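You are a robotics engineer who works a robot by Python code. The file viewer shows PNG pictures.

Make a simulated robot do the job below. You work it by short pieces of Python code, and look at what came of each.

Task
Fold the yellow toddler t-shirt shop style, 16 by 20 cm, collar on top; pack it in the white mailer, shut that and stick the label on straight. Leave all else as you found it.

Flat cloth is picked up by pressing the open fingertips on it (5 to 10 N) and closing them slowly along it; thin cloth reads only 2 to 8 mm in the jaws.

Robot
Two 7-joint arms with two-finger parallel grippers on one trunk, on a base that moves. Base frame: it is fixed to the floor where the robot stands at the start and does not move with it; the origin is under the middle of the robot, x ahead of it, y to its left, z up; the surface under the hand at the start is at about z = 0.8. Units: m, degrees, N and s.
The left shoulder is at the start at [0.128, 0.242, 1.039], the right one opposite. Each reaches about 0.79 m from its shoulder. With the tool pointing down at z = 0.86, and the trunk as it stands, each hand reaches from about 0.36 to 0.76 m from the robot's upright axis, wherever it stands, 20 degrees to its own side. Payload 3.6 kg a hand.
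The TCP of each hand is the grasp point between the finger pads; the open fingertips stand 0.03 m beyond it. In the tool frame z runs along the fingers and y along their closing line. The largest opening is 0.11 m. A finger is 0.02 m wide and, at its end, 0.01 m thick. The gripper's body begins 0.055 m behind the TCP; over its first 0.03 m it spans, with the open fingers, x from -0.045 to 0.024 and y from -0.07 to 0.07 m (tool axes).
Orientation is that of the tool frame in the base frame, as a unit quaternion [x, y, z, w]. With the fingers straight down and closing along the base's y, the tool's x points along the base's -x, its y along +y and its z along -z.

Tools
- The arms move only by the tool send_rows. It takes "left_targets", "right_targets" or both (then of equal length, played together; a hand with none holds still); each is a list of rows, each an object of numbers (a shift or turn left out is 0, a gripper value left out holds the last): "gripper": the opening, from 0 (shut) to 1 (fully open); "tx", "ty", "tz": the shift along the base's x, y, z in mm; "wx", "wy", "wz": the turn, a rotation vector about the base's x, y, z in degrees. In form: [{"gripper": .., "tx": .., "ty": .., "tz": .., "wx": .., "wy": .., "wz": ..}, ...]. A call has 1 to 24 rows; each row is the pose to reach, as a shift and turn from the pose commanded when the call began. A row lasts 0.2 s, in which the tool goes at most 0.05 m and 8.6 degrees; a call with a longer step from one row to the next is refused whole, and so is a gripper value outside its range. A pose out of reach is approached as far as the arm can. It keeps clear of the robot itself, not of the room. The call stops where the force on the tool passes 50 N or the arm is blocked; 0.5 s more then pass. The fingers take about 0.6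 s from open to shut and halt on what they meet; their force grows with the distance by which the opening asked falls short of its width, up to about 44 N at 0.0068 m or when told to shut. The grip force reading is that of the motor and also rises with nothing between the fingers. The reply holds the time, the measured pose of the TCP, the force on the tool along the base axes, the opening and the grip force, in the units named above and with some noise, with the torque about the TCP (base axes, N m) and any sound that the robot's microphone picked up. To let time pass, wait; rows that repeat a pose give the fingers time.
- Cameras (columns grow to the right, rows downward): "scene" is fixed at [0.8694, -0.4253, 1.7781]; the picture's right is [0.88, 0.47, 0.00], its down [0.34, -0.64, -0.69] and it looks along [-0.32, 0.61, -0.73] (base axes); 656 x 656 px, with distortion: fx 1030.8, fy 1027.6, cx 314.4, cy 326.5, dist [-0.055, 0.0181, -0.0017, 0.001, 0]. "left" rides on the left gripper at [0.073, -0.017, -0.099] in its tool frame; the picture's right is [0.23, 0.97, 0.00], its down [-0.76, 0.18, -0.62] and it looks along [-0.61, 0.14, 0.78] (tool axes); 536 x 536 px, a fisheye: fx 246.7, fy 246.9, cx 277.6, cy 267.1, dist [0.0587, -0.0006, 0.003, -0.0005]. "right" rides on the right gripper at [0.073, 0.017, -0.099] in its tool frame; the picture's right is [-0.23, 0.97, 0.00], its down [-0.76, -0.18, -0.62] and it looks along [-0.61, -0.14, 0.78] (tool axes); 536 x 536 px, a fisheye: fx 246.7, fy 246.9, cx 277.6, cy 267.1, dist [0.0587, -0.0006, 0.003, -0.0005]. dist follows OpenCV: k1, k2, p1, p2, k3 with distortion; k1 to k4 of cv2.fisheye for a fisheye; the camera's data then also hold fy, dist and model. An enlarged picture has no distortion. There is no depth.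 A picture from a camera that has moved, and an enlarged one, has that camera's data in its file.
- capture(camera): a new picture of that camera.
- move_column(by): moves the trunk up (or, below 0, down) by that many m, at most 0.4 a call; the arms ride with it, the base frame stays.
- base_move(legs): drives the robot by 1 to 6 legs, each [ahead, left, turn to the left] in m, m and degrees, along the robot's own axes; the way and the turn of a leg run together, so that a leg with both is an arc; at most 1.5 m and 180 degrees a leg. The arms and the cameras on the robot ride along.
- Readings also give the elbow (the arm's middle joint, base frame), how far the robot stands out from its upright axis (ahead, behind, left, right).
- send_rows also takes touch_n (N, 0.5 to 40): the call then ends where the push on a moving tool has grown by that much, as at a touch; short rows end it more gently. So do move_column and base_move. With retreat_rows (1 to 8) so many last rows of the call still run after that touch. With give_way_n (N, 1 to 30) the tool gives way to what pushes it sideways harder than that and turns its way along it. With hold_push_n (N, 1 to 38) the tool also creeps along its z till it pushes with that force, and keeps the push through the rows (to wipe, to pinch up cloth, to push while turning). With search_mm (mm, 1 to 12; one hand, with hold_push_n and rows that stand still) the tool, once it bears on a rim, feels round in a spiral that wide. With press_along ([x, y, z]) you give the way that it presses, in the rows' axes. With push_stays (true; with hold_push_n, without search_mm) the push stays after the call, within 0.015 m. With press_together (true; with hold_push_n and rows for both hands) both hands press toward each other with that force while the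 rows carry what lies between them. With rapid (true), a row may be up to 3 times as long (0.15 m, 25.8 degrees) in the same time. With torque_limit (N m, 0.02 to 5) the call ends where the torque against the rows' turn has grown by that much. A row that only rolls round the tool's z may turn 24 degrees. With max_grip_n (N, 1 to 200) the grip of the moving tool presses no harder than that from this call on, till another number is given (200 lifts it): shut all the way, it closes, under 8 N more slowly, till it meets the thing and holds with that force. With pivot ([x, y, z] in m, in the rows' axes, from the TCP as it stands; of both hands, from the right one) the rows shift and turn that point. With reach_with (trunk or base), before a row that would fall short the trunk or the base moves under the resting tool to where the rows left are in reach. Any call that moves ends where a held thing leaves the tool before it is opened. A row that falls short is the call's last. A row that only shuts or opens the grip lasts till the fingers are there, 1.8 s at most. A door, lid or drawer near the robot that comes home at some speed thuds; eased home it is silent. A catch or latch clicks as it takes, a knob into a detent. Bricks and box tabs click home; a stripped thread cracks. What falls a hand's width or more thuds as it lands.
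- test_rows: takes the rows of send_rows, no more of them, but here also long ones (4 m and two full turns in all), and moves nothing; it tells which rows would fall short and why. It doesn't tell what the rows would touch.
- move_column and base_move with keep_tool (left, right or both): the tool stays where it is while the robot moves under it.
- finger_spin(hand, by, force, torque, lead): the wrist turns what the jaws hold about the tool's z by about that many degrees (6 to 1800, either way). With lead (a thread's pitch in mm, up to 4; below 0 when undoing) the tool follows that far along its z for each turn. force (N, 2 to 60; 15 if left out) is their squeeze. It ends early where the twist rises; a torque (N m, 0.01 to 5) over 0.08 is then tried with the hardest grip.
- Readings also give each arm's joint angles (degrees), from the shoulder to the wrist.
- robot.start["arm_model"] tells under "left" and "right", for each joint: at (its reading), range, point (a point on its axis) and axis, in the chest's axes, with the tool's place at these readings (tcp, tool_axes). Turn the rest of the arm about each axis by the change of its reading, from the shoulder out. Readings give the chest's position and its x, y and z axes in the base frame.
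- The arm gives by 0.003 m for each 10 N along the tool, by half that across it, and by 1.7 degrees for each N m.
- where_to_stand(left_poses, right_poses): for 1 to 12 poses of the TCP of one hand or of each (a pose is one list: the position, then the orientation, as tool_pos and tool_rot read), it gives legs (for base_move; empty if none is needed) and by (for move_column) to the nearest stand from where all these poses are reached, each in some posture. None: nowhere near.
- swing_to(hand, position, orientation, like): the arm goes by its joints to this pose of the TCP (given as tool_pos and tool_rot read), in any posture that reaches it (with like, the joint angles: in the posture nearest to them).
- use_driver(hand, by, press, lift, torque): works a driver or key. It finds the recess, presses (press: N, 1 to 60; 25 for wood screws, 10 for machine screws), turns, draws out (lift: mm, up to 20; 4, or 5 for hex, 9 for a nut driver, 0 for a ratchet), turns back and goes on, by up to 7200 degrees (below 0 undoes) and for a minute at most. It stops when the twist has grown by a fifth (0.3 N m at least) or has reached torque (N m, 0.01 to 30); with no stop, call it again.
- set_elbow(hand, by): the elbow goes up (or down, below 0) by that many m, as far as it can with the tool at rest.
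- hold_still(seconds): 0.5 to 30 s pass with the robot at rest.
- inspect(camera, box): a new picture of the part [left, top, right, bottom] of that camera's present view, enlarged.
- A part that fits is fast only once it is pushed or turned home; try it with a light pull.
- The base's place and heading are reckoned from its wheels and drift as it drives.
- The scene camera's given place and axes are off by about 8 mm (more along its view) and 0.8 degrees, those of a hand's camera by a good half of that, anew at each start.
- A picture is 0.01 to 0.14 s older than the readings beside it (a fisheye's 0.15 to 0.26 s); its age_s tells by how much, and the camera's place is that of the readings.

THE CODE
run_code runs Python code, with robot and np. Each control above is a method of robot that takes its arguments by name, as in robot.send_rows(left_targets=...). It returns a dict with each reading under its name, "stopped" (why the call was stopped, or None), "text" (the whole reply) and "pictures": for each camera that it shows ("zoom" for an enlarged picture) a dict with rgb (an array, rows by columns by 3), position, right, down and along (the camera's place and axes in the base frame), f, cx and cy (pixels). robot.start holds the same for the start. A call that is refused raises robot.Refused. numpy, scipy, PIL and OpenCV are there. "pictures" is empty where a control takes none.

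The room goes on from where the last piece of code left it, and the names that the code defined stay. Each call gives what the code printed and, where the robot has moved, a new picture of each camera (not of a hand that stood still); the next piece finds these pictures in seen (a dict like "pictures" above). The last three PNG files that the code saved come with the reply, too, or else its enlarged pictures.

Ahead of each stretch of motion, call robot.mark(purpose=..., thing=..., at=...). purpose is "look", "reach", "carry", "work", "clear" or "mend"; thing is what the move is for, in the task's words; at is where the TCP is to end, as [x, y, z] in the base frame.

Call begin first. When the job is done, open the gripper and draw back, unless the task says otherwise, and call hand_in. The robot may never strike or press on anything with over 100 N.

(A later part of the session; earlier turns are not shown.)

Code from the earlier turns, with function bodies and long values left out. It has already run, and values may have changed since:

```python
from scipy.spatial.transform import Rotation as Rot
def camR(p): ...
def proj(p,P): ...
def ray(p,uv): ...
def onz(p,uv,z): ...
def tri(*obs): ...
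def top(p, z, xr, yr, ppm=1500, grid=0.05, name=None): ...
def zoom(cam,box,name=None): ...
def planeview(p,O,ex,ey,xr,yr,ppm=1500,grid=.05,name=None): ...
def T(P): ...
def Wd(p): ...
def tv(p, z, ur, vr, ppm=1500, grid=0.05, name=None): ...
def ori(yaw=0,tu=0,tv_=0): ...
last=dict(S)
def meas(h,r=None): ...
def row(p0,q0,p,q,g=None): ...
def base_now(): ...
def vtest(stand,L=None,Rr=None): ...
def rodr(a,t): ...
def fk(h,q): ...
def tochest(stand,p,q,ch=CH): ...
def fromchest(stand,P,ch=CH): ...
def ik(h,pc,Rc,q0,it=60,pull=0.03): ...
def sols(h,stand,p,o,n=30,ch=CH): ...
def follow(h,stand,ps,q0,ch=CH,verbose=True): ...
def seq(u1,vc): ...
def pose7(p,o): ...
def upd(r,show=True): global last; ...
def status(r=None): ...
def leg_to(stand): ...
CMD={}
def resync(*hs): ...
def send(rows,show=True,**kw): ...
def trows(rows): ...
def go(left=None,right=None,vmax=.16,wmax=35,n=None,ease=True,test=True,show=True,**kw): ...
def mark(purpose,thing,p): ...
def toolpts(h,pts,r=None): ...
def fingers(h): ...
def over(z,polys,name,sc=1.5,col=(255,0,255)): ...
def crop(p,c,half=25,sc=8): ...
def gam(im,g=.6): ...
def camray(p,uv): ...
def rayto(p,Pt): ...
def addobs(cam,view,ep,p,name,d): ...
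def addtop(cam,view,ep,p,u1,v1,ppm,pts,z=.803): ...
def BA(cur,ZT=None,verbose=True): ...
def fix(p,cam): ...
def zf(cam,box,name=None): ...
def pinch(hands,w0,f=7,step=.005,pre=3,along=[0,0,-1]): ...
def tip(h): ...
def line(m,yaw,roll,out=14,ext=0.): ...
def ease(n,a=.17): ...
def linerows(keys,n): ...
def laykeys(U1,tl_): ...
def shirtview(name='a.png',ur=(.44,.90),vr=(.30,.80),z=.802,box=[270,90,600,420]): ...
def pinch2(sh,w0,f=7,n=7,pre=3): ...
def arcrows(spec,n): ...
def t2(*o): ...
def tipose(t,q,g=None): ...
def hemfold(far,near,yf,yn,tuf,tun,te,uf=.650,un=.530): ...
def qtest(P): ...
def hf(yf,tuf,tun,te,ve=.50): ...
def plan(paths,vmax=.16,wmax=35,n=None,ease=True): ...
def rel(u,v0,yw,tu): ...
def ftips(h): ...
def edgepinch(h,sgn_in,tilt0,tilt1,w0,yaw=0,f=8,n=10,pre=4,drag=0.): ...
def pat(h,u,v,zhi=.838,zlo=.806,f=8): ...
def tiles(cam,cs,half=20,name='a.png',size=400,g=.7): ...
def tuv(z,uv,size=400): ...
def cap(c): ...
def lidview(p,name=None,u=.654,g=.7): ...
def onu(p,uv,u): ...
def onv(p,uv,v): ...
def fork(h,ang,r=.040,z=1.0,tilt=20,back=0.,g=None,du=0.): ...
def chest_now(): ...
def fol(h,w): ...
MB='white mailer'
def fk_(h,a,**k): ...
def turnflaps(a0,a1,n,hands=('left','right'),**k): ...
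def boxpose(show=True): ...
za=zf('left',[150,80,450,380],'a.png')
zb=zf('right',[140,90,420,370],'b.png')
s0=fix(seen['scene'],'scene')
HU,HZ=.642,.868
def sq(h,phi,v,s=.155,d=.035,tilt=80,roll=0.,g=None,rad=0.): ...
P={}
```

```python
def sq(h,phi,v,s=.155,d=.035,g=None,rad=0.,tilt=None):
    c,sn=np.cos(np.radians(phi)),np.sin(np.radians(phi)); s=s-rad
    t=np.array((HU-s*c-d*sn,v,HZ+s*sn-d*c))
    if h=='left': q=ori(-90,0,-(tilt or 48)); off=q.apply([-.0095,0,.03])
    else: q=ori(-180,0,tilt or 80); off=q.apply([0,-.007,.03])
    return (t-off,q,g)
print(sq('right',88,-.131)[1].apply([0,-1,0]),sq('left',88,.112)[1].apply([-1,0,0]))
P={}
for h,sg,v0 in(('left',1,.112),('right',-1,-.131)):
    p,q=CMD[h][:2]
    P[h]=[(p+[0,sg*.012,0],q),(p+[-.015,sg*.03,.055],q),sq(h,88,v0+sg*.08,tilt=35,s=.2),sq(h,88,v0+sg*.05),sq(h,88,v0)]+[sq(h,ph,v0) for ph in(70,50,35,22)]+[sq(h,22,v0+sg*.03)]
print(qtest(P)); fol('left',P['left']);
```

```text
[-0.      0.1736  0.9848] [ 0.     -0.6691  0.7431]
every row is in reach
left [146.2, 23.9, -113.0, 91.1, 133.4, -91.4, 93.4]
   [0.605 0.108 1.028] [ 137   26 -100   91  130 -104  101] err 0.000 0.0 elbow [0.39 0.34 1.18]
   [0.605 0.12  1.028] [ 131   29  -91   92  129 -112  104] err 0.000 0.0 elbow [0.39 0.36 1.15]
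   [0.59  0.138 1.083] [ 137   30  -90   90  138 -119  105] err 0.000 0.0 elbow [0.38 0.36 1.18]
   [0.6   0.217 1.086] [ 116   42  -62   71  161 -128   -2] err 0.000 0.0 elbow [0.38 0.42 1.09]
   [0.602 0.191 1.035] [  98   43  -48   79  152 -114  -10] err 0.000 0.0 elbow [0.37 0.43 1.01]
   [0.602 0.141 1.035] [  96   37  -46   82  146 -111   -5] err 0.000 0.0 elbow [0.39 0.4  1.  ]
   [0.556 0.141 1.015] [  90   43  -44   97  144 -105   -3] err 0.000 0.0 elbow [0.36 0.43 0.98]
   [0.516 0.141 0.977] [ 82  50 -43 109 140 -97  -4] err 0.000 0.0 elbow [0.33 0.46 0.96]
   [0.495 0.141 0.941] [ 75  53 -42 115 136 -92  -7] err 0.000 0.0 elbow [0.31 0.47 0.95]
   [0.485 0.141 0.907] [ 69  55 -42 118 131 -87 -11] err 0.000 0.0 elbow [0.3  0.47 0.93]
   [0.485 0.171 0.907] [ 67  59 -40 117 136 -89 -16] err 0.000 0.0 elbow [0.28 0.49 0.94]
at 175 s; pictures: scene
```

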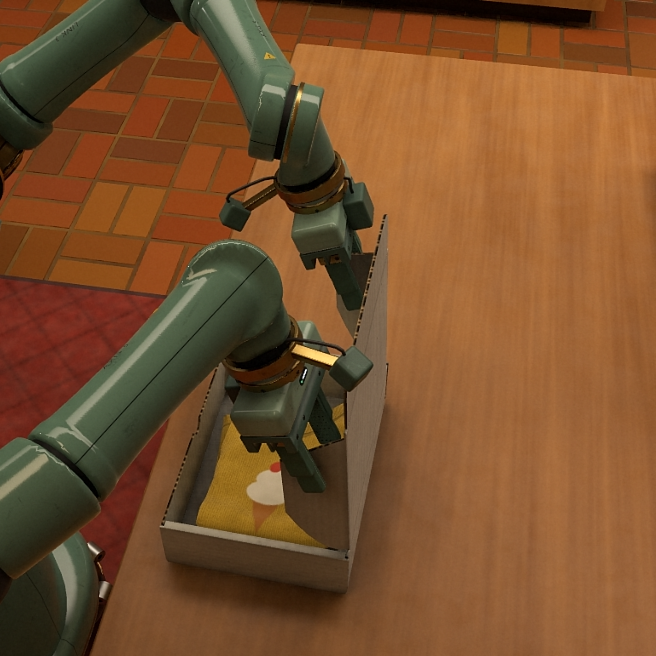

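```python
P={}
for h,sg,v0 in(('left',1,.112),('right',-1,-.131)):
    p,q=CMD[h][:2]
    P[h]=[(p+[0,sg*.012,.002],q),(p+[-.014,sg*.022,.062],q),sq(h,88,v0+sg*.075,tilt=35,s=.205,g=.01),sq(h,88,v0+sg*.062,d=.028,g=0.)]
mark('reach',MB,P['right'][-1][0])
go(left=P['left'],right=P['right'],vmax=.12,wmax=40)
print(T(np.array(last['left_elbow'])),T(np.array(last['right_elbow'])))
za=zf('left',[130,80,430,380],'a.png'); zb=zf('right',[120,70,420,370],'b.png')
```

```text
t=183.6 stop=None
  L p=[0.6087 0.2022 1.0348] z=[ 0.   -0.75 -0.67] y=[1. 0. 0.] F=[ 0.3 -0.8  0. ] w=0.0000 gf=32.7
  R p=[ 0.6094 -0.2249  1.0192] z=[ 0.    0.98 -0.18] y=[-0.   -0.18 -0.98] F=[ 1.  -1.6  4.6] w=0.0000 gf=33.7
  | left joints allow a turn about the tool's z of: [200.0, -200.0]
  | right joints allow a turn about the tool's z of: [190.0, -170.0]
[0.3568 0.4463 1.055 ] [ 0.3345 -0.485   0.988 ]
at 184 s; pictures: scene, right, left, a.png, b.png
```

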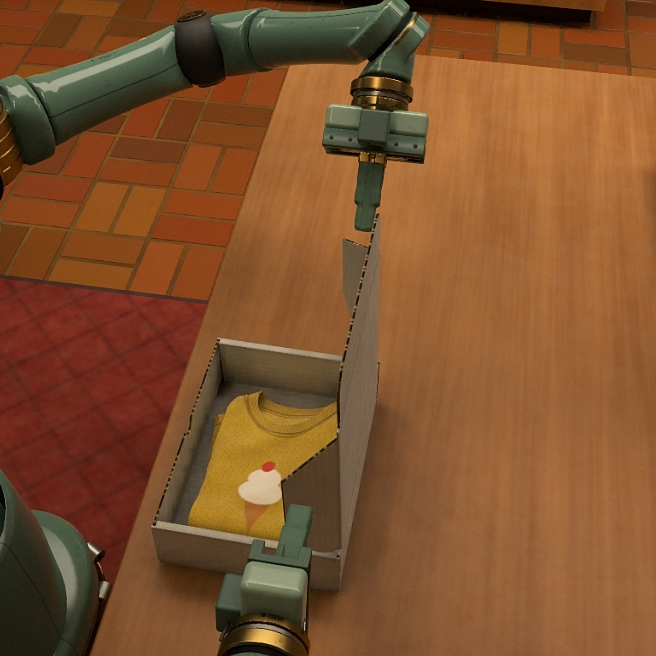

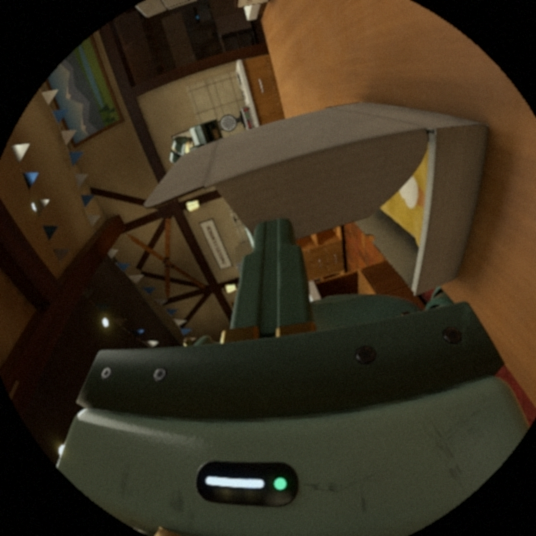

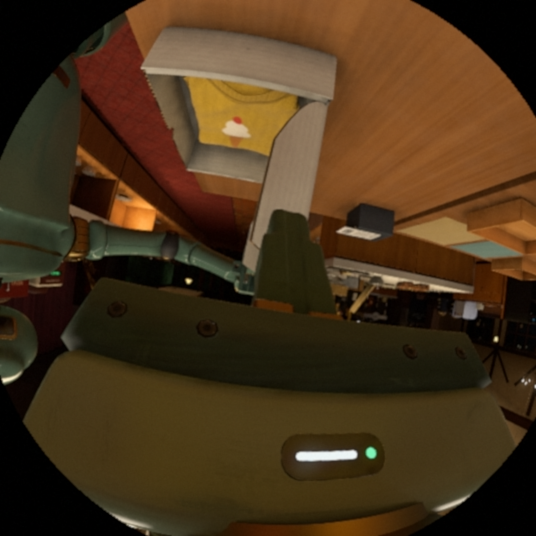

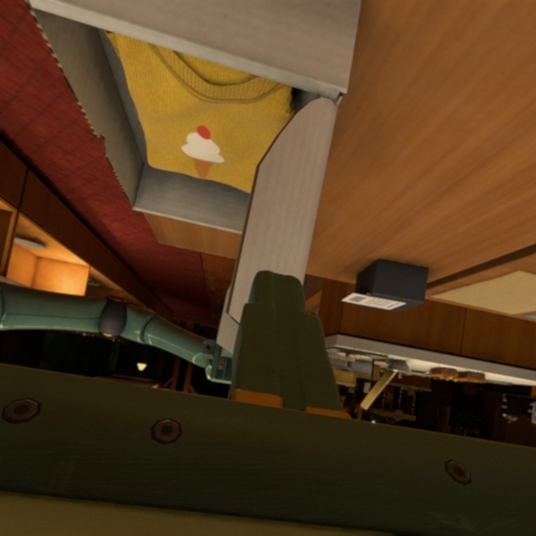

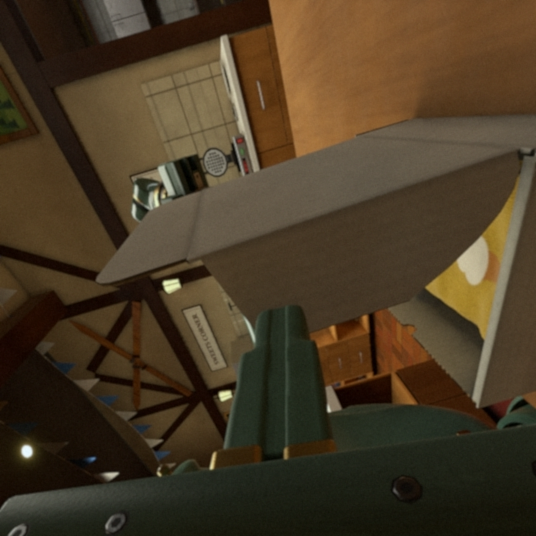

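```python
TS=tiles('scene',[(154,524),(219,340),(338,553),(284,482)],16,'a.png')
TR=tiles('right',[(433,130),(415,288),(215,187),(146,204)],16,'b.png')
TL=tiles('left',[(332,98),(142,68),(255,245),(275,140)],16,'c.png')
```

```text
at 184 s; pictures: a.png, b.png, c.png
```

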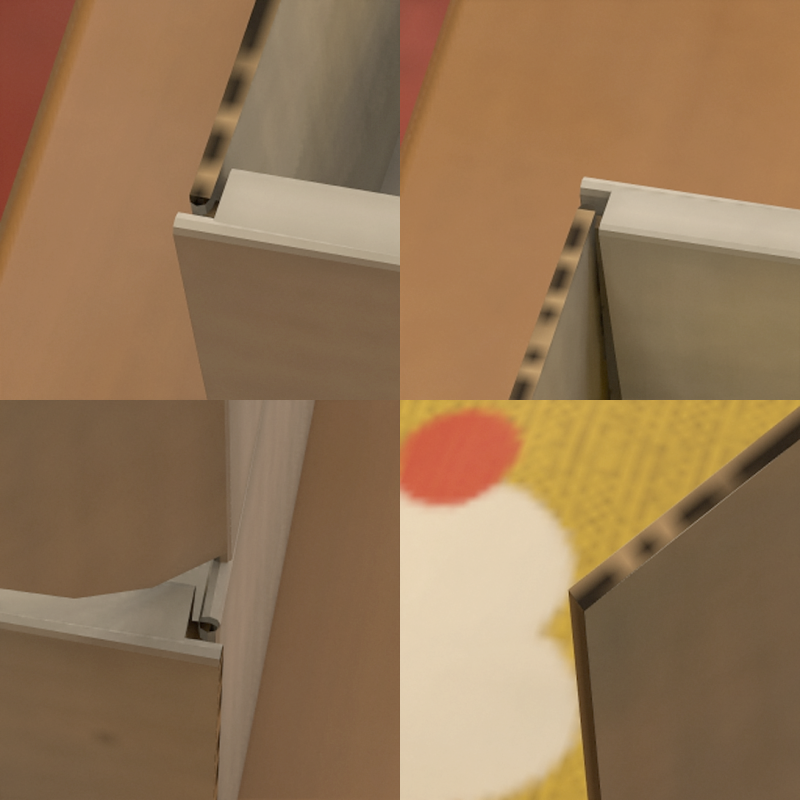

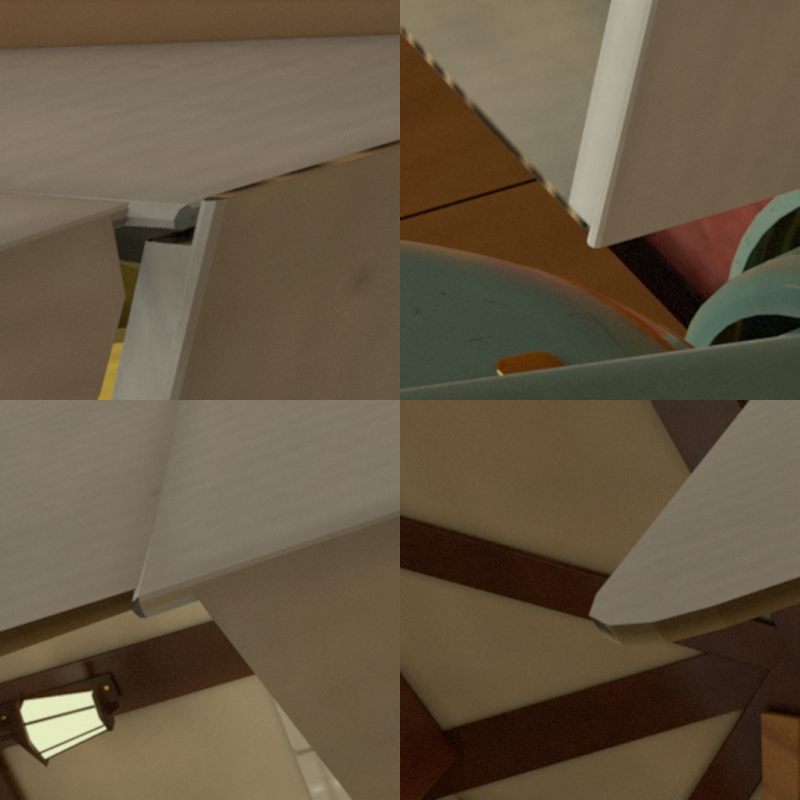

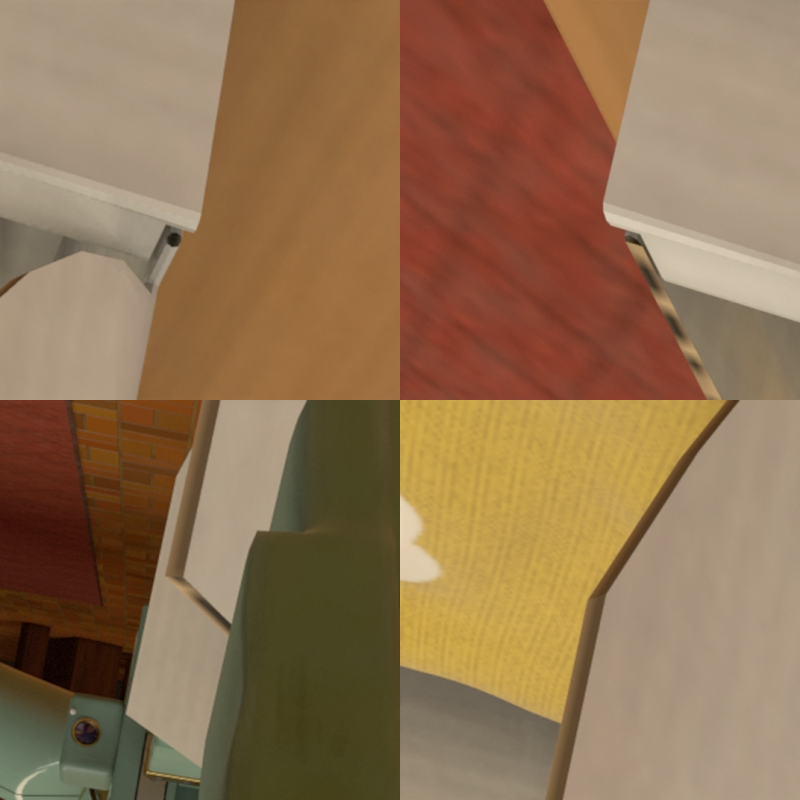

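```python
def O(Ts,i,uv,cam): z=Ts[i]; return (fix(z,cam),tuv(z,uv))
print('FR',t2(O(TS,0,(176,218),'scene'),O(TR,1,(592,246),'right')),T(onz(*O(TS,0,(176,218),'scene'),.868)))
print('FL',t2(O(TS,1,(583,180),'scene'),O(TL,1,(604,212),'left')),T(onz(*O(TS,1,(583,180),'scene'),.868)))
print('BR',t2(O(TS,2,(222,648),'scene'),O(TR,0,(205,201),'right')),T(onz(*O(TS,2,(222,648),'scene'),.868)))
print('BL',T(onz(*O(TL,0,(200,222),'left'),.868)),'hinge L',T(onz(*O(TL,0,(174,240),'left'),.868)),'hinge R',t2(O(TS,2,(209,627),'scene'),O(TR,0,(186,216),'right')))
print('R flap corner',T(onz(*O(TS,3,(577,600),'scene'),1.036)))
print('L flap corner',T(onz(*O(TL,2,(174,578),'left'),1.036)), T(onz(fix(seen['scene'],'scene'),(344,239.5),1.036)))
print('crease R',t2((fix(seen['scene'],'scene'),(338,430)),O(TR,2,(138,606),'right')))
print('top',onv(fix(seen['scene'],'scene'),(377,213.5),.105))
```

```text
FR (array([ 0.4393, -0.1404,  0.8633]), array([2.5, 2.5])) [ 0.4412 -0.1404  0.868 ]
FL (array([0.4449, 0.1305, 0.8652]), array([0.5, 0.5])) [0.4462 0.1276 0.868 ]
BR (array([ 0.6356, -0.1355,  0.853 ]), array([1.6, 1.6])) [ 0.6381 -0.1435  0.868 ]
BL [0.6387 0.1319 0.868 ] hinge L [0.6365 0.1281 0.868 ] hinge R (array([ 0.6339, -0.1329,  0.8527]), array([1.5, 1.5]))
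R flap corner [ 0.5878 -0.1761  1.036 ]
L flap corner [0.5907 0.2376 1.036 ] [0.5933 0.1432 1.036 ]
crease R (array([ 0.6279, -0.1261,  1.0548]), array([1., 1.]))
top [0.6304 0.105  1.1105]
at 184 s; pictures: none, as the robot has not moved
```

```python
HU,HZ=.638,.867; PH0=87.7
VH={'left':.113,'right':-.130}; SG={'left':1,'right':-1}
def sqa(h,th): 
    t=np.radians(th); return sq(h,PH0,VH[h]+SG[h]*(.046*np.cos(t)+.0015),d=.046*np.sin(t)-.011)
F0={h:T(np.array(last[h+'_ft_force'])) for h in SG}
mark('work',MB,sqa('right',90)[0])
go(left=[sqa('left',a) for a in(35,50,65,78,90)],right=[sqa('right',a) for a in(35,50,65,78,90)],vmax=.04)
for h in SG: print(h,T(np.array(last[h+'_ft_force']))-F0[h])
za=zf('left',[200,60,400,260],'a.png'); zb=zf('right',[200,80,460,340],'b.png'); zs=zf('scene',[240,200,420,600],'c.png')
```

```text
t=186.2 stop=None
  L p=[0.5967 0.1439 1.0335] z=[ 0.   -0.74 -0.67] y=[ 1. -0.  0.] F=[0.5 2.6 0.1] w=0.0000 gf=32.3
  R p=[ 0.5977 -0.1649  1.0176] z=[ 0.01  0.98 -0.18] y=[-0.   -0.18 -0.98] F=[ 1.1 -5.3  4.7] w=0.0000 gf=33.6
  | left joints allow a turn about the tool's z of: [200.0, -200.0]
  | right joints allow a turn about the tool's z of: [210.0, -180.0]
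left [0.2294 3.3878 0.1   ]
right [ 0.092  -3.6989  0.1   ]
at 186 s; pictures: scene, right, left, a.png, b.png, c.png
```

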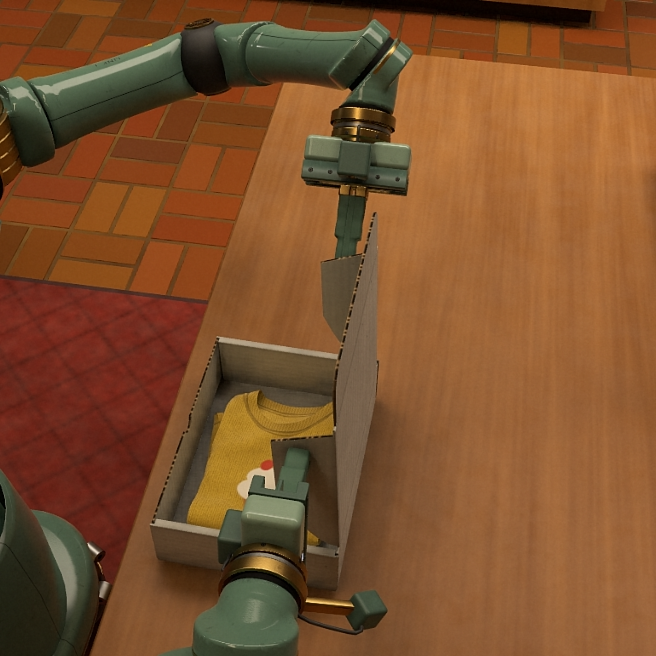

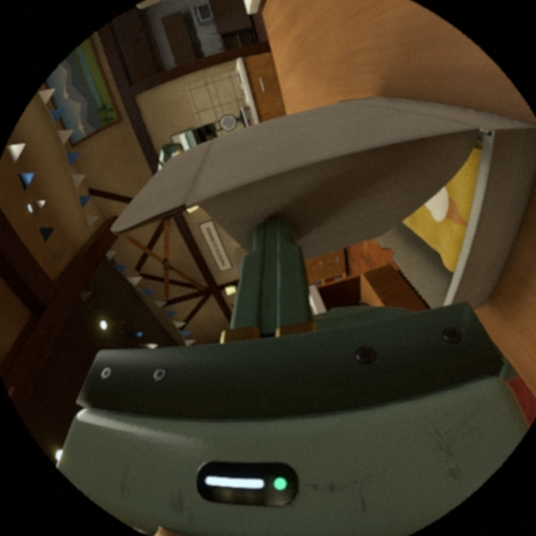

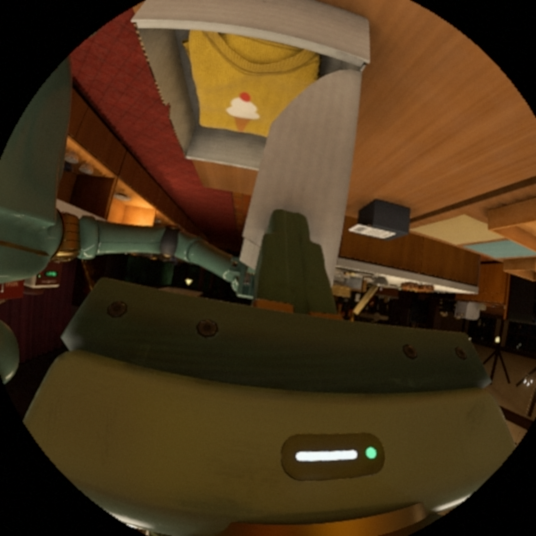

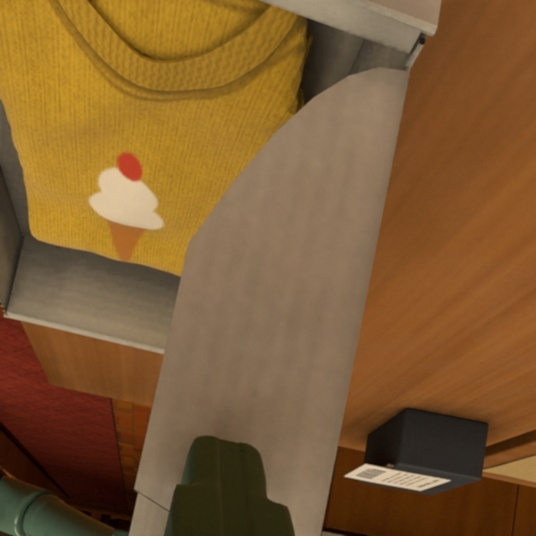

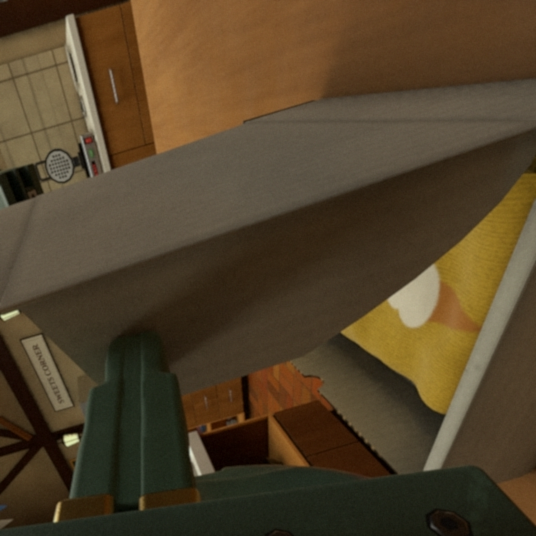

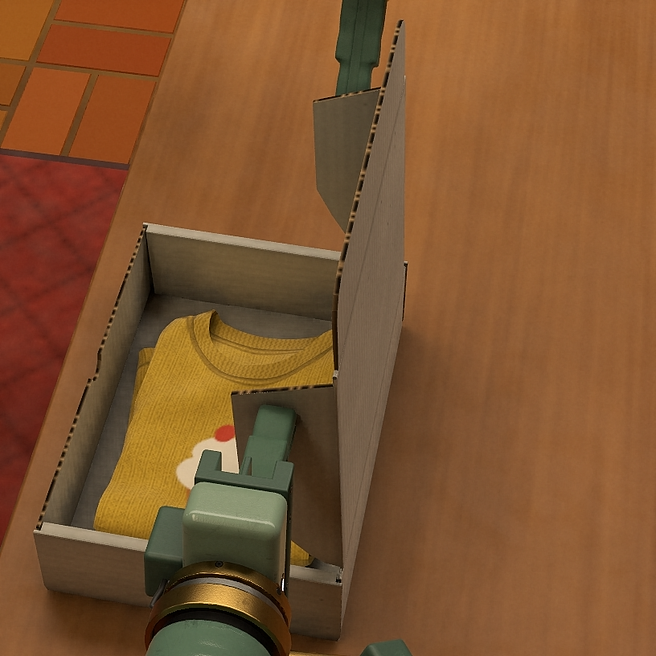

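```python
print('L top corner',t2((zs,(313,100)),(za,(135,489))))
print('L low corner',t2((zs,(316,188)),(za,(188,243))))
s0=fix(seen['scene'],'scene'); l0=fix(seen['left'],'left')
print('FL',t2((zs,(143,224)),(l0,(131.5,20))))
zt=zf('scene',[262,415,345,460],'a.png'); zu=zf('scene',[310,235,380,345],'b.png')
zv=zf('right',[330,90,536,330],'c.png')
```

```text
L top corner (array([0.5733, 0.1183, 1.0234]), array([0.8, 0.8]))
L low corner (array([0.5759, 0.1155, 0.9438]), array([0.1, 0.1]))
FL (array([0.4441, 0.1319, 0.8646]), array([0.2, 0.2]))
at 186 s; pictures: a.png, b.png, c.png
```

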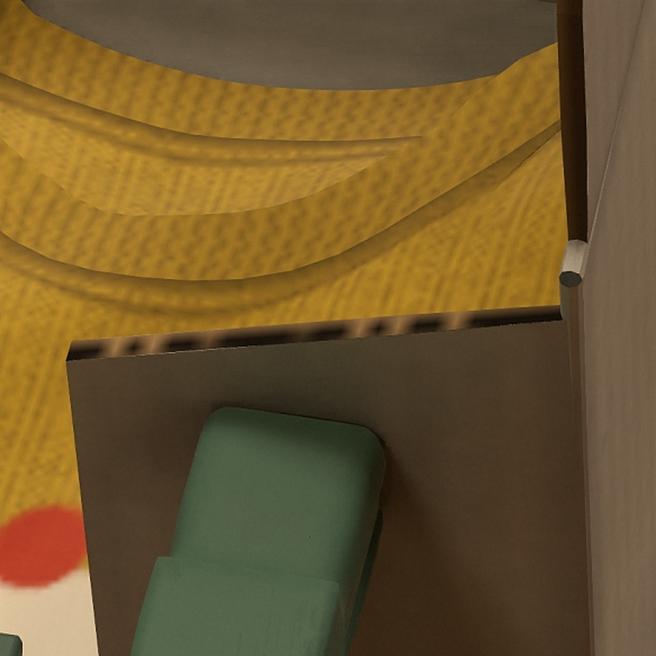

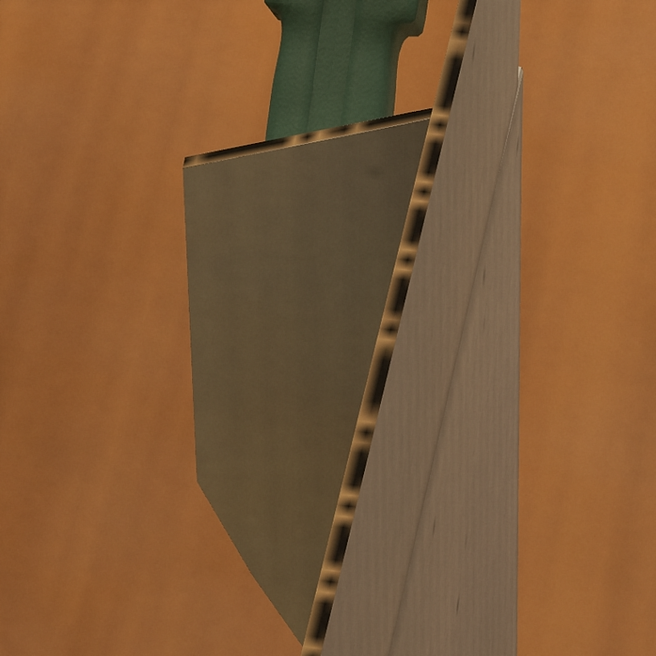

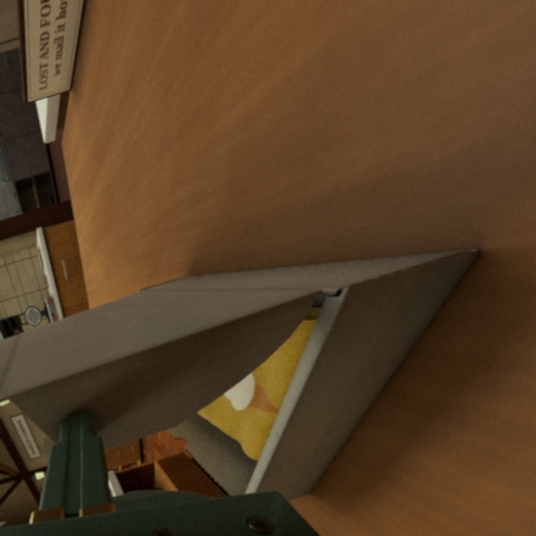

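```python
a=onv(zu,(184,161),.115); b=onv(zu,(431,112),.114); print(a,b,(b[2]-a[2])/(b[0]-a[0]))
b=onv(zt,(562,313),-.130); print(b)
for v in(-.124,-.127,-.130,-.133,-.136):
    a=onv(zt,(69,350),v); print(v,a,(b[2]-a[2])/np.hypot(*(b-a)[:2]))
print('lid crease R',onv(zt,(571,279),-.132))
```

```text
[0.5729 0.115  1.0256] [0.6169 0.114  1.0456] 0.45461822828199727
[ 0.6253 -0.13    1.0512]
-0.124 [ 0.5673 -0.124   1.0229] 0.48452491178957385
-0.127 [ 0.568 -0.127  1.027] 0.4208428666403434
-0.13 [ 0.5687 -0.13    1.0311] 0.3540440215673175
-0.133 [ 0.5695 -0.133   1.0353] 0.2845071208782209
-0.136 [ 0.5702 -0.136   1.0394] 0.21271405927999787
lid crease R [ 0.6265 -0.132   1.0602]
at 186 s; pictures: none, as the robot has not moved
```

```python
VC={'left':VH['left']+.0015-.0018,'right':VH['right']-.0015+.0005}
def lidrows(p0,p1,r0,r1,n,dv0=None):
    rows={}
    for h in SG:
        o=[]
        for i,s in enumerate(ease(n)):
            ph=p0+(p1-p0)*s; yawoff=.0175*(.155*np.cos(np.radians(ph))+.035*np.sin(np.radians(ph))-.04)
            o.append(sq(h,ph,VC[h]+yawoff,rad=r0+(r1-r0)*min(1,(i+1)/n)))
        rows[h]=o
    return rows
rows=lidrows(PH0,52,.0007,.004,12); t=trows(rows); assert 'every row' in t,t
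mark('work',MB,rows['right'][-1][0])
r=send(rows)
for h in SG: print(h,T(np.array(last[h+'_ft_force']))-F0[h])
za=zf('left',[200,20,420,240],'a.png'); zb=zf('right',[280,40,520,280],'b.png'); zs=zf('scene',[140,240,420,600],'c.png')
```

```text
t=189.0 stop=None
  L p=[0.517  0.1432 0.978 ] z=[ 0.   -0.75 -0.66] y=[ 1.  0. -0.] F=[0.5 1.  1.3] w=0.0000 gf=32.7
  R p=[ 0.5174 -0.1616  0.9622] z=[ 0.    0.98 -0.18] y=[ 0.   -0.18 -0.98] F=[ 1.1 -3.1  6.2] w=0.0000 gf=33.9
  | left joints allow a turn about the tool's z of: [210.0, -210.0]
  | right joints allow a turn about the tool's z of: [220.0, -180.0]
left [0.2552 1.8069 1.3   ]
right [ 0.1512 -1.5156  1.6   ]
at 189 s; pictures: scene, right, left, a.png, b.png, c.png
```

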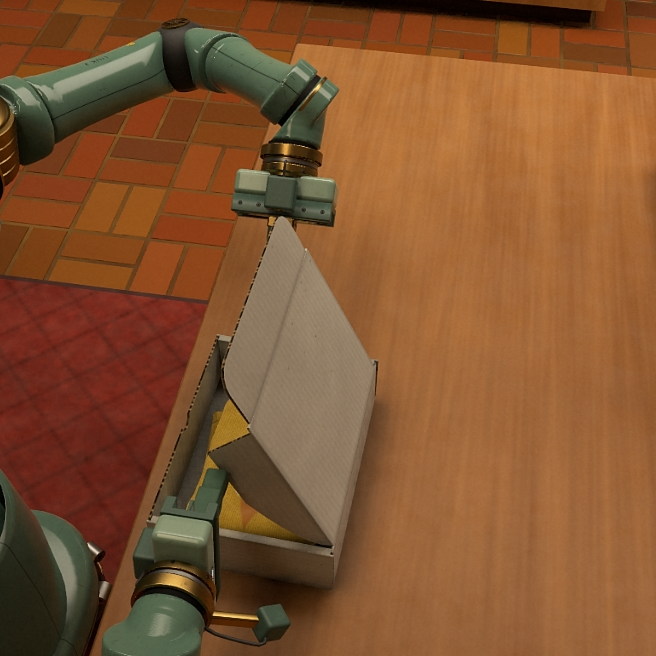

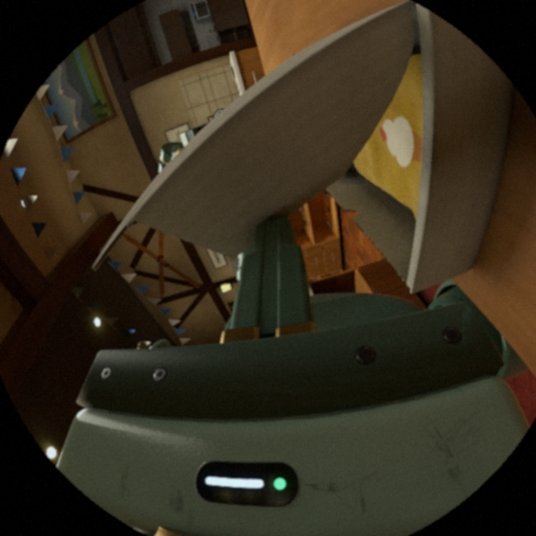

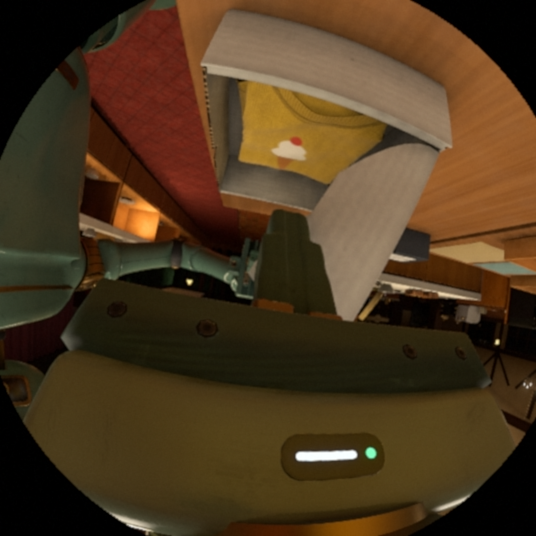

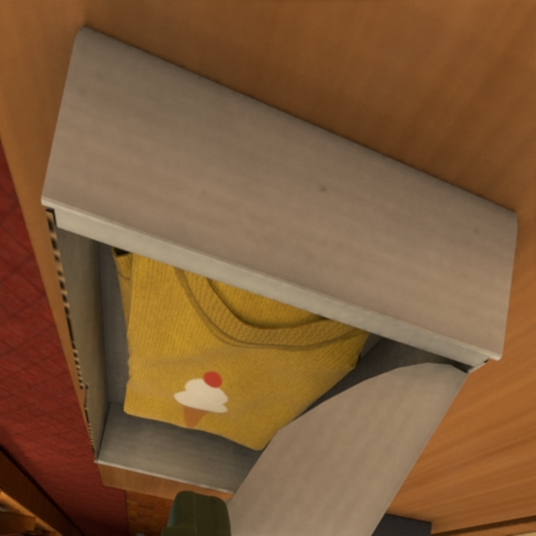

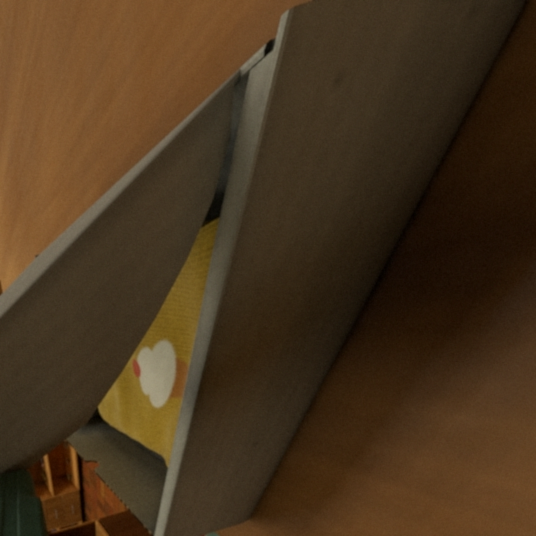

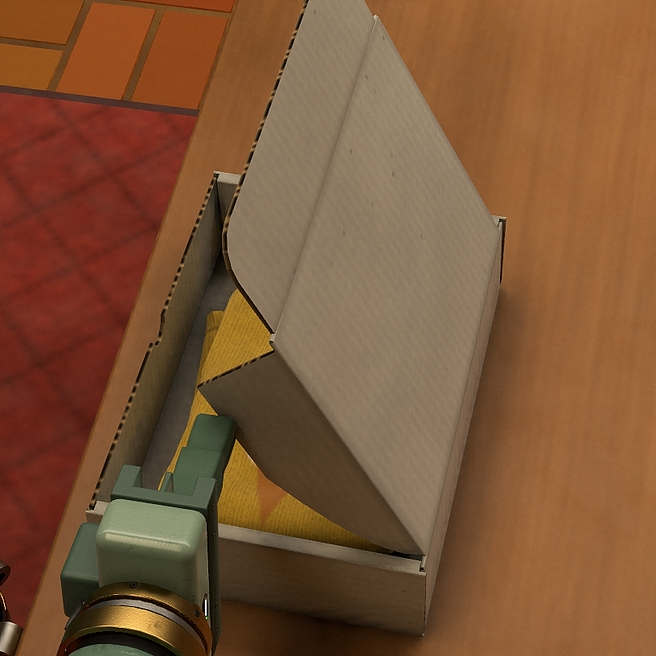

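```python
s0=fix(seen['scene'],'scene')
for n,uv in[('FR',(86,512)),('FL',(215,173)),('BR',(425,574)),('BL',(506,218))]: print(n,T(onz(zs,uv,.868)))
print('BRbottom',T(onz(zs,(423,636),.797)))
cr=onv(zs,(272,340),-.131); print('crease R',cr,np.degrees(np.arctan2(cr[2]-.867,.633-cr[0])),np.hypot(cr[2]-.867,.633-cr[0]))
print('crease R tri',t2((zs,(272,340)),(fix(seen['right'],'right'),(133,221))))
print('R flap corner',[onv(zs,(199,386),v) for v in(-.124,-.13,-.136)])
zoom('right',[200,150,340,290],'a.png'); zoom('left',[240,140,380,280],'b.png'); zoom('scene',[190,420,270,500],'c.png');
```

```text
FR [ 0.4347 -0.1363  0.868 ]
FL [0.4453 0.1315 0.868 ]
BR [ 0.6307 -0.1422  0.868 ]
BL [0.6408 0.1259 0.868 ]
BRbottom [ 0.6306 -0.1412  0.797 ]
crease R [ 0.5494 -0.131   1.0469] 65.07038277564094 0.19842504269683456
crease R tri (array([ 0.5471, -0.1218,  1.0347]), array([0.3, 0.3]))
R flap corner [array([ 0.5065, -0.124 ,  0.9891]), array([ 0.5086, -0.13  ,  0.9977]), array([ 0.5107, -0.136 ,  1.0063])]
at 189 s; pictures: a.png, b.png, c.png
```

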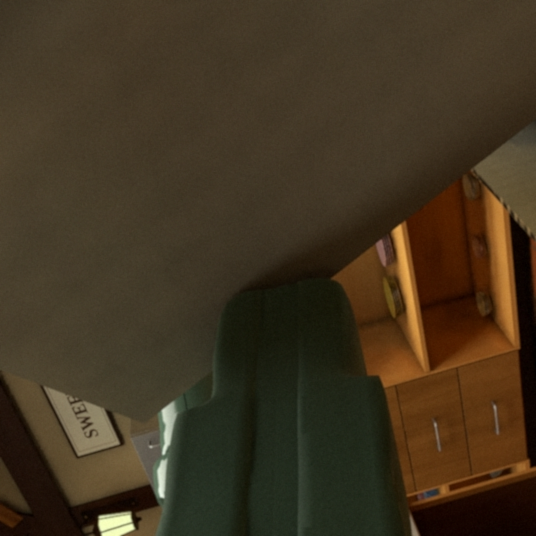

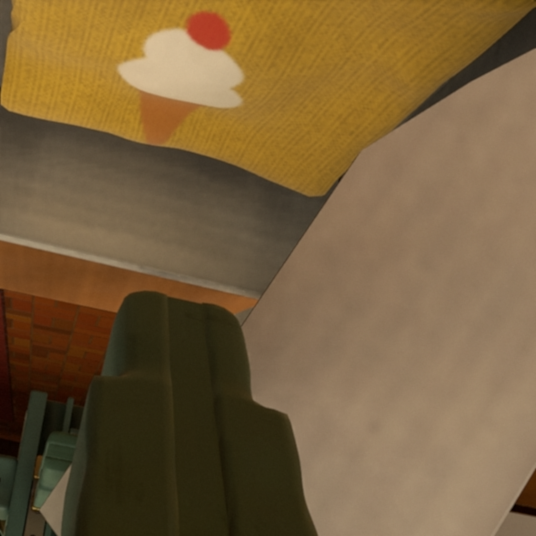

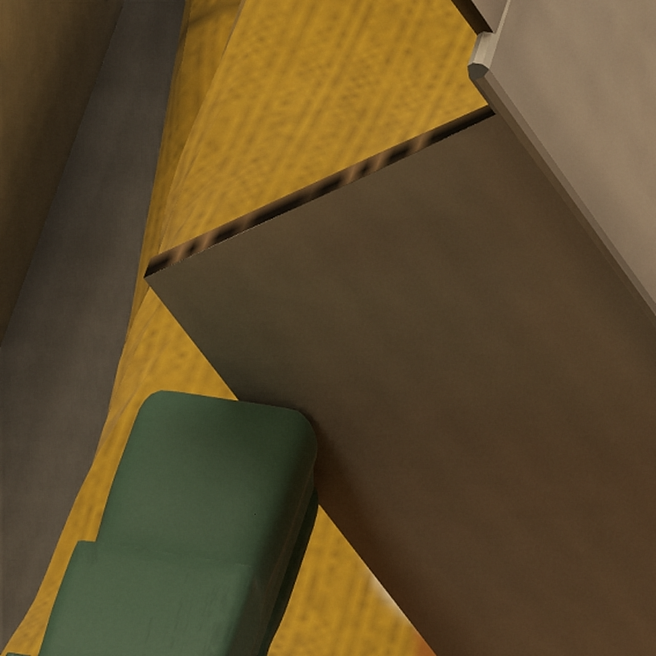

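```python
zoom('left',[370,110,460,200],'a.png'); zoom('right',[370,0,450,90],'b.png'); zoom('scene',[290,515,350,575],'c.png');
r=robot.capture(camera='left'); 
print(last['left_wrist_torque'],last['right_wrist_torque'],last['left_ft_force'],last['right_ft_force'])
```

```text
[0.06, 0.05, 0.0] [-0.5, -0.14, 0.08] [0.2, 1.1, 1.3] [2.0, -2.6, 6.2]
at 189 s; pictures: a.png, b.png, c.png
```

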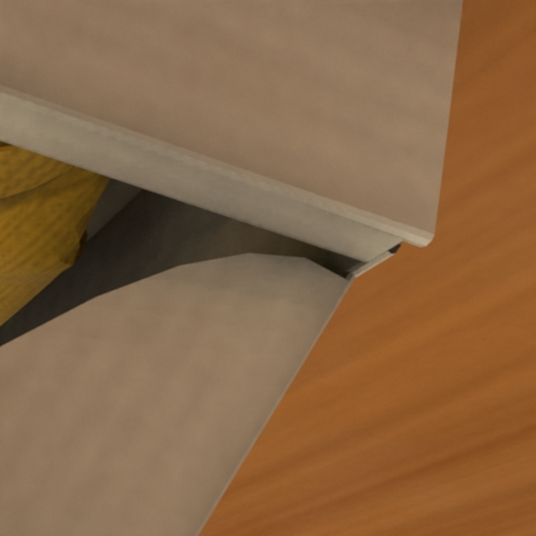

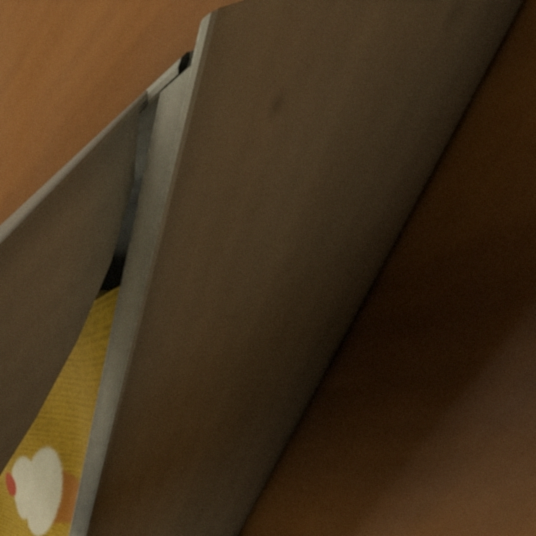

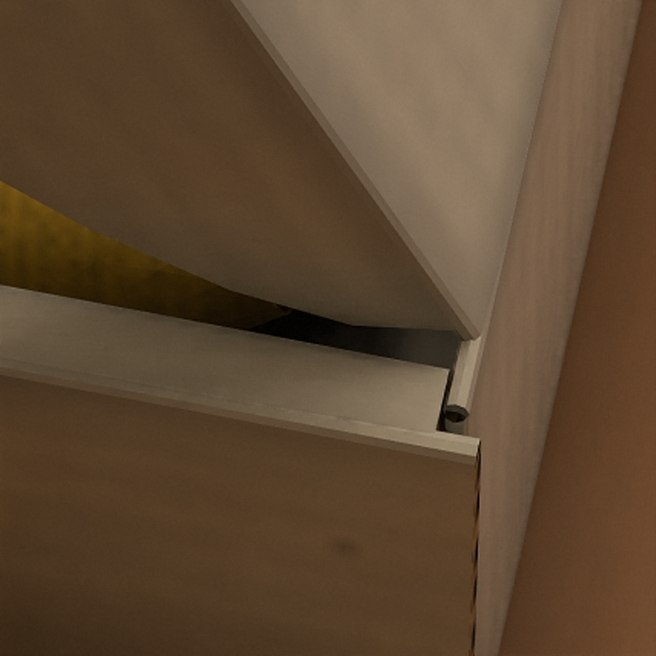

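```python
P={h:[sq(h,58,VC[h]+SG[h]*.004,rad=.004),sq(h,66,VC[h]+SG[h]*.022,rad=.004),sq(h,72,VC[h]+SG[h]*.055,rad=.004),sq(h,79,VC[h]+SG[h]*.058,s=.148,d=.012)] for h in SG}
mark('mend',MB,P['right'][-1][0])
go(left=P['left'],right=P['right'],vmax=.06)
zs=zf('scene',[140,200,420,600],'c.png')
```

```text
t=192.0 stop=None
  L p=[0.5976 0.1987 1.0226] z=[-0.   -0.74 -0.67] y=[ 1. -0.  0.] F=[ 0.3 -0.9  0.2] w=0.0000 gf=32.3
  R p=[ 0.5986 -0.22    1.007 ] z=[ 0.    0.98 -0.18] y=[-0.   -0.18 -0.98] F=[ 0.8 -1.5  4.7] w=0.0000 gf=34.4
  | left joints allow a turn about the tool's z of: [200.0, -200.0]
  | right joints allow a turn about the tool's z of: [190.0, -170.0]
at 192 s; pictures: scene, right, left, c.png
```

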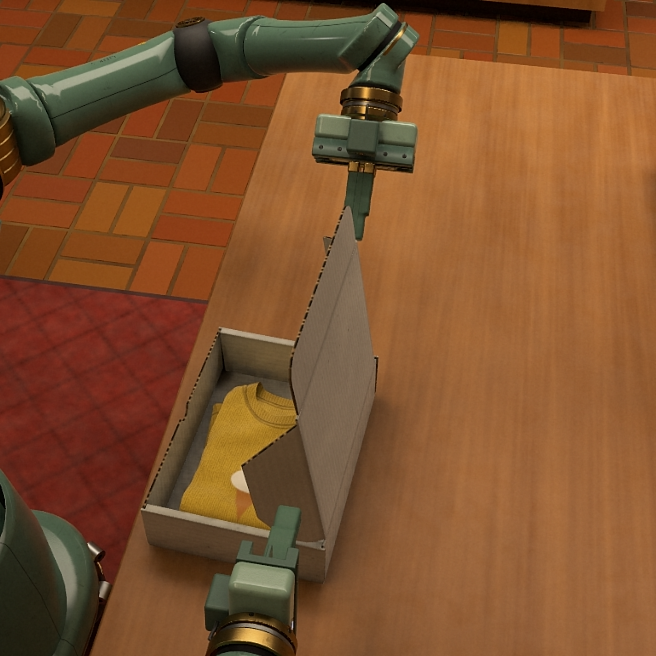

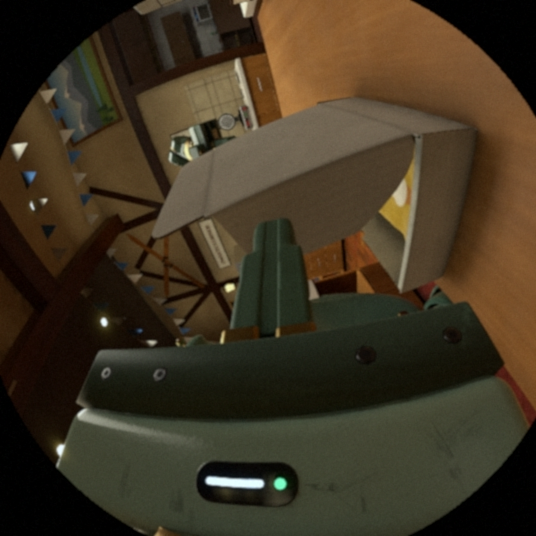

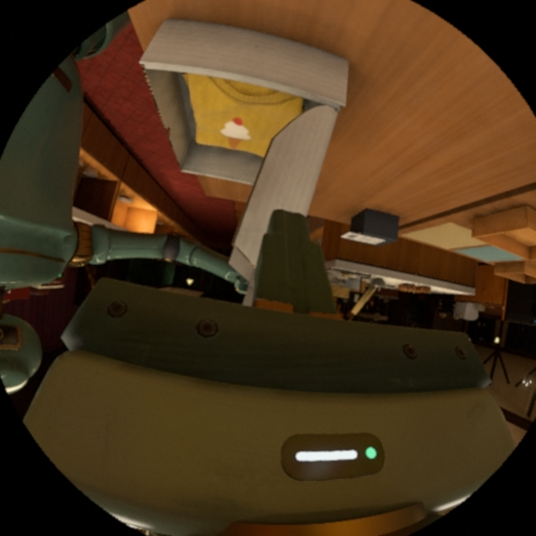

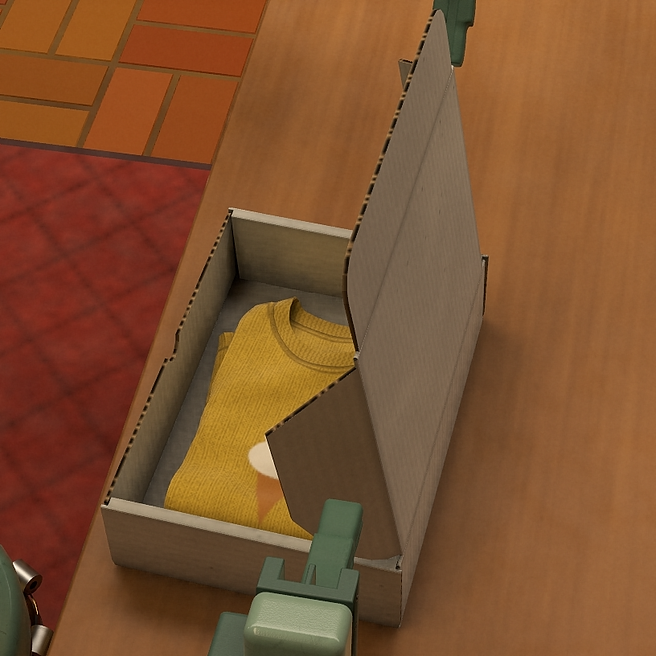

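```python
def boxfit(z,pts):
    M={'FR':(-.098,-.134),'FL':(-.098,.134),'BR':(.098,-.134),'BL':(.098,.134)}
    A=np.array([M[k] for k in pts]); B=np.array([T(onz(z,pts[k],.868))[:2] for k in pts])
    a,b=A-A.mean(0),B-B.mean(0); th=np.arctan2((a[:,0]*b[:,1]-a[:,1]*b[:,0]).sum(),(a*b).sum())
    Q=np.array([[np.cos(th),-np.sin(th)],[np.sin(th),np.cos(th)]]); c=B.mean(0)-Q@A.mean(0)
    print('box centre',c,'yaw',np.degrees(th),'res',np.round((A@Q.T+c-B)*1000,1).ravel()); return np.r_[c,np.degrees(th)]
BX=boxfit(zs,dict(FR=(100,506),FL=(229,209),BR=(403,569),BL=(489,257)))
def toB(P,B=None):
    B=BX if B is None else B; return Rot.from_euler('z',-B[2],degrees=True).apply(np.array(P)-[B[0],B[1],0])
def frB(P,B=None):
    B=BX if B is None else B; return Rot.from_euler('z',B[2],degrees=True).apply(np.array(P))+[B[0],B[1],0]
def onB(p,uv,ax,val):
    a=toB(T(p['position'])); b=toB(T(p['position']+ray(p,uv))); return a+(b-a)*(val-a[ax])/(b-a)[ax]
cr=onB(zs,(356,355),1,-.1235); print('crease R',cr,np.degrees(np.arctan2(cr[2]-.867,.096-cr[0])),np.hypot(cr[2]-.867,.096-cr[0]))
print('table edge',T(onz(zs,(48,656),.797)),T(onz(zs,(268,0),.797)))
```

```text
box centre [0.5328 0.0043] yaw -4.018061122378847 res [ 1.5  0.3 -0.   1.  -0.6 -1.9 -0.9  0.6]
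crease R [ 0.0678 -0.1235  1.0618] 81.77652714658191 0.19681415568192323
table edge [ 0.402  -0.1944  0.797 ] [0.3985 0.4666 0.797 ]
at 192 s; pictures: none, as the robot has not moved
```

```python
def sqB(h,phi,lat,s=.145,d=.020,B=None,g=None):
    B=BX if B is None else B
    c,sn=np.cos(np.radians(phi)),np.sin(np.radians(phi))
    t=frB((.096-s*c-d*sn,SG[h]*(.1215+lat),.867+s*sn-d*c),B); Q=Rot.from_euler('z',B[2],degrees=True)
    if h=='left': q=Q*ori(-90,0,-48); off=q.apply([-.0095,0,.03])
    else: q=Q*ori(-180,0,80); off=q.apply([0,-.007,.03])
    return (t-off,q,g)
PH=81.5
def arcp(h,th): t=np.radians(th); return sqB(h,PH,.030*np.cos(t)+.0015,d=.030*np.sin(t)-.010)
P={h:[sqB(h,PH,.035,d=.011)]+[arcp(h,a) for a in(45,65,80,90)]+[sqB(h,PH,-.001)] for h in SG}
F0={h:T(np.array(last[h+'_ft_force'])) for h in SG}
mark('mend',MB,P['right'][-1][0])
go(left=P['left'],right=P['right'],vmax=.035)
for h in SG: print(h,T(np.array(last[h+'_ft_force']))-F0[h])
zs=zf('scene',[140,200,420,600],'c.png'); za=zf('left',[200,60,400,260],'a.png'); zb=zf('right',[200,80,460,340],'b.png');
```

```text
t=194.9 stop=None
  L p=[0.5981 0.1519 1.0208] z=[-0.05 -0.74 -0.67] y=[ 1.   -0.07 -0.  ] F=[1.  7.8 0.3] w=0.0000 gf=32.6
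  R p=[ 0.5777 -0.1543  1.0048] z=[ 0.07  0.98 -0.18] y=[-0.02 -0.18 -0.98] F=[ 0.3 -9.8  4. ] w=0.0000 gf=34.0
  | left joints allow a turn about the tool's z of: [200.0, -200.0]
  | right joints allow a turn about the tool's z of: [210.0, -190.0]
left [0.6486 8.708  0.1   ]
right [-0.5283 -8.3265 -0.7   ]
at 195 s; pictures: scene, right, left, c.png, a.png, b.png
```

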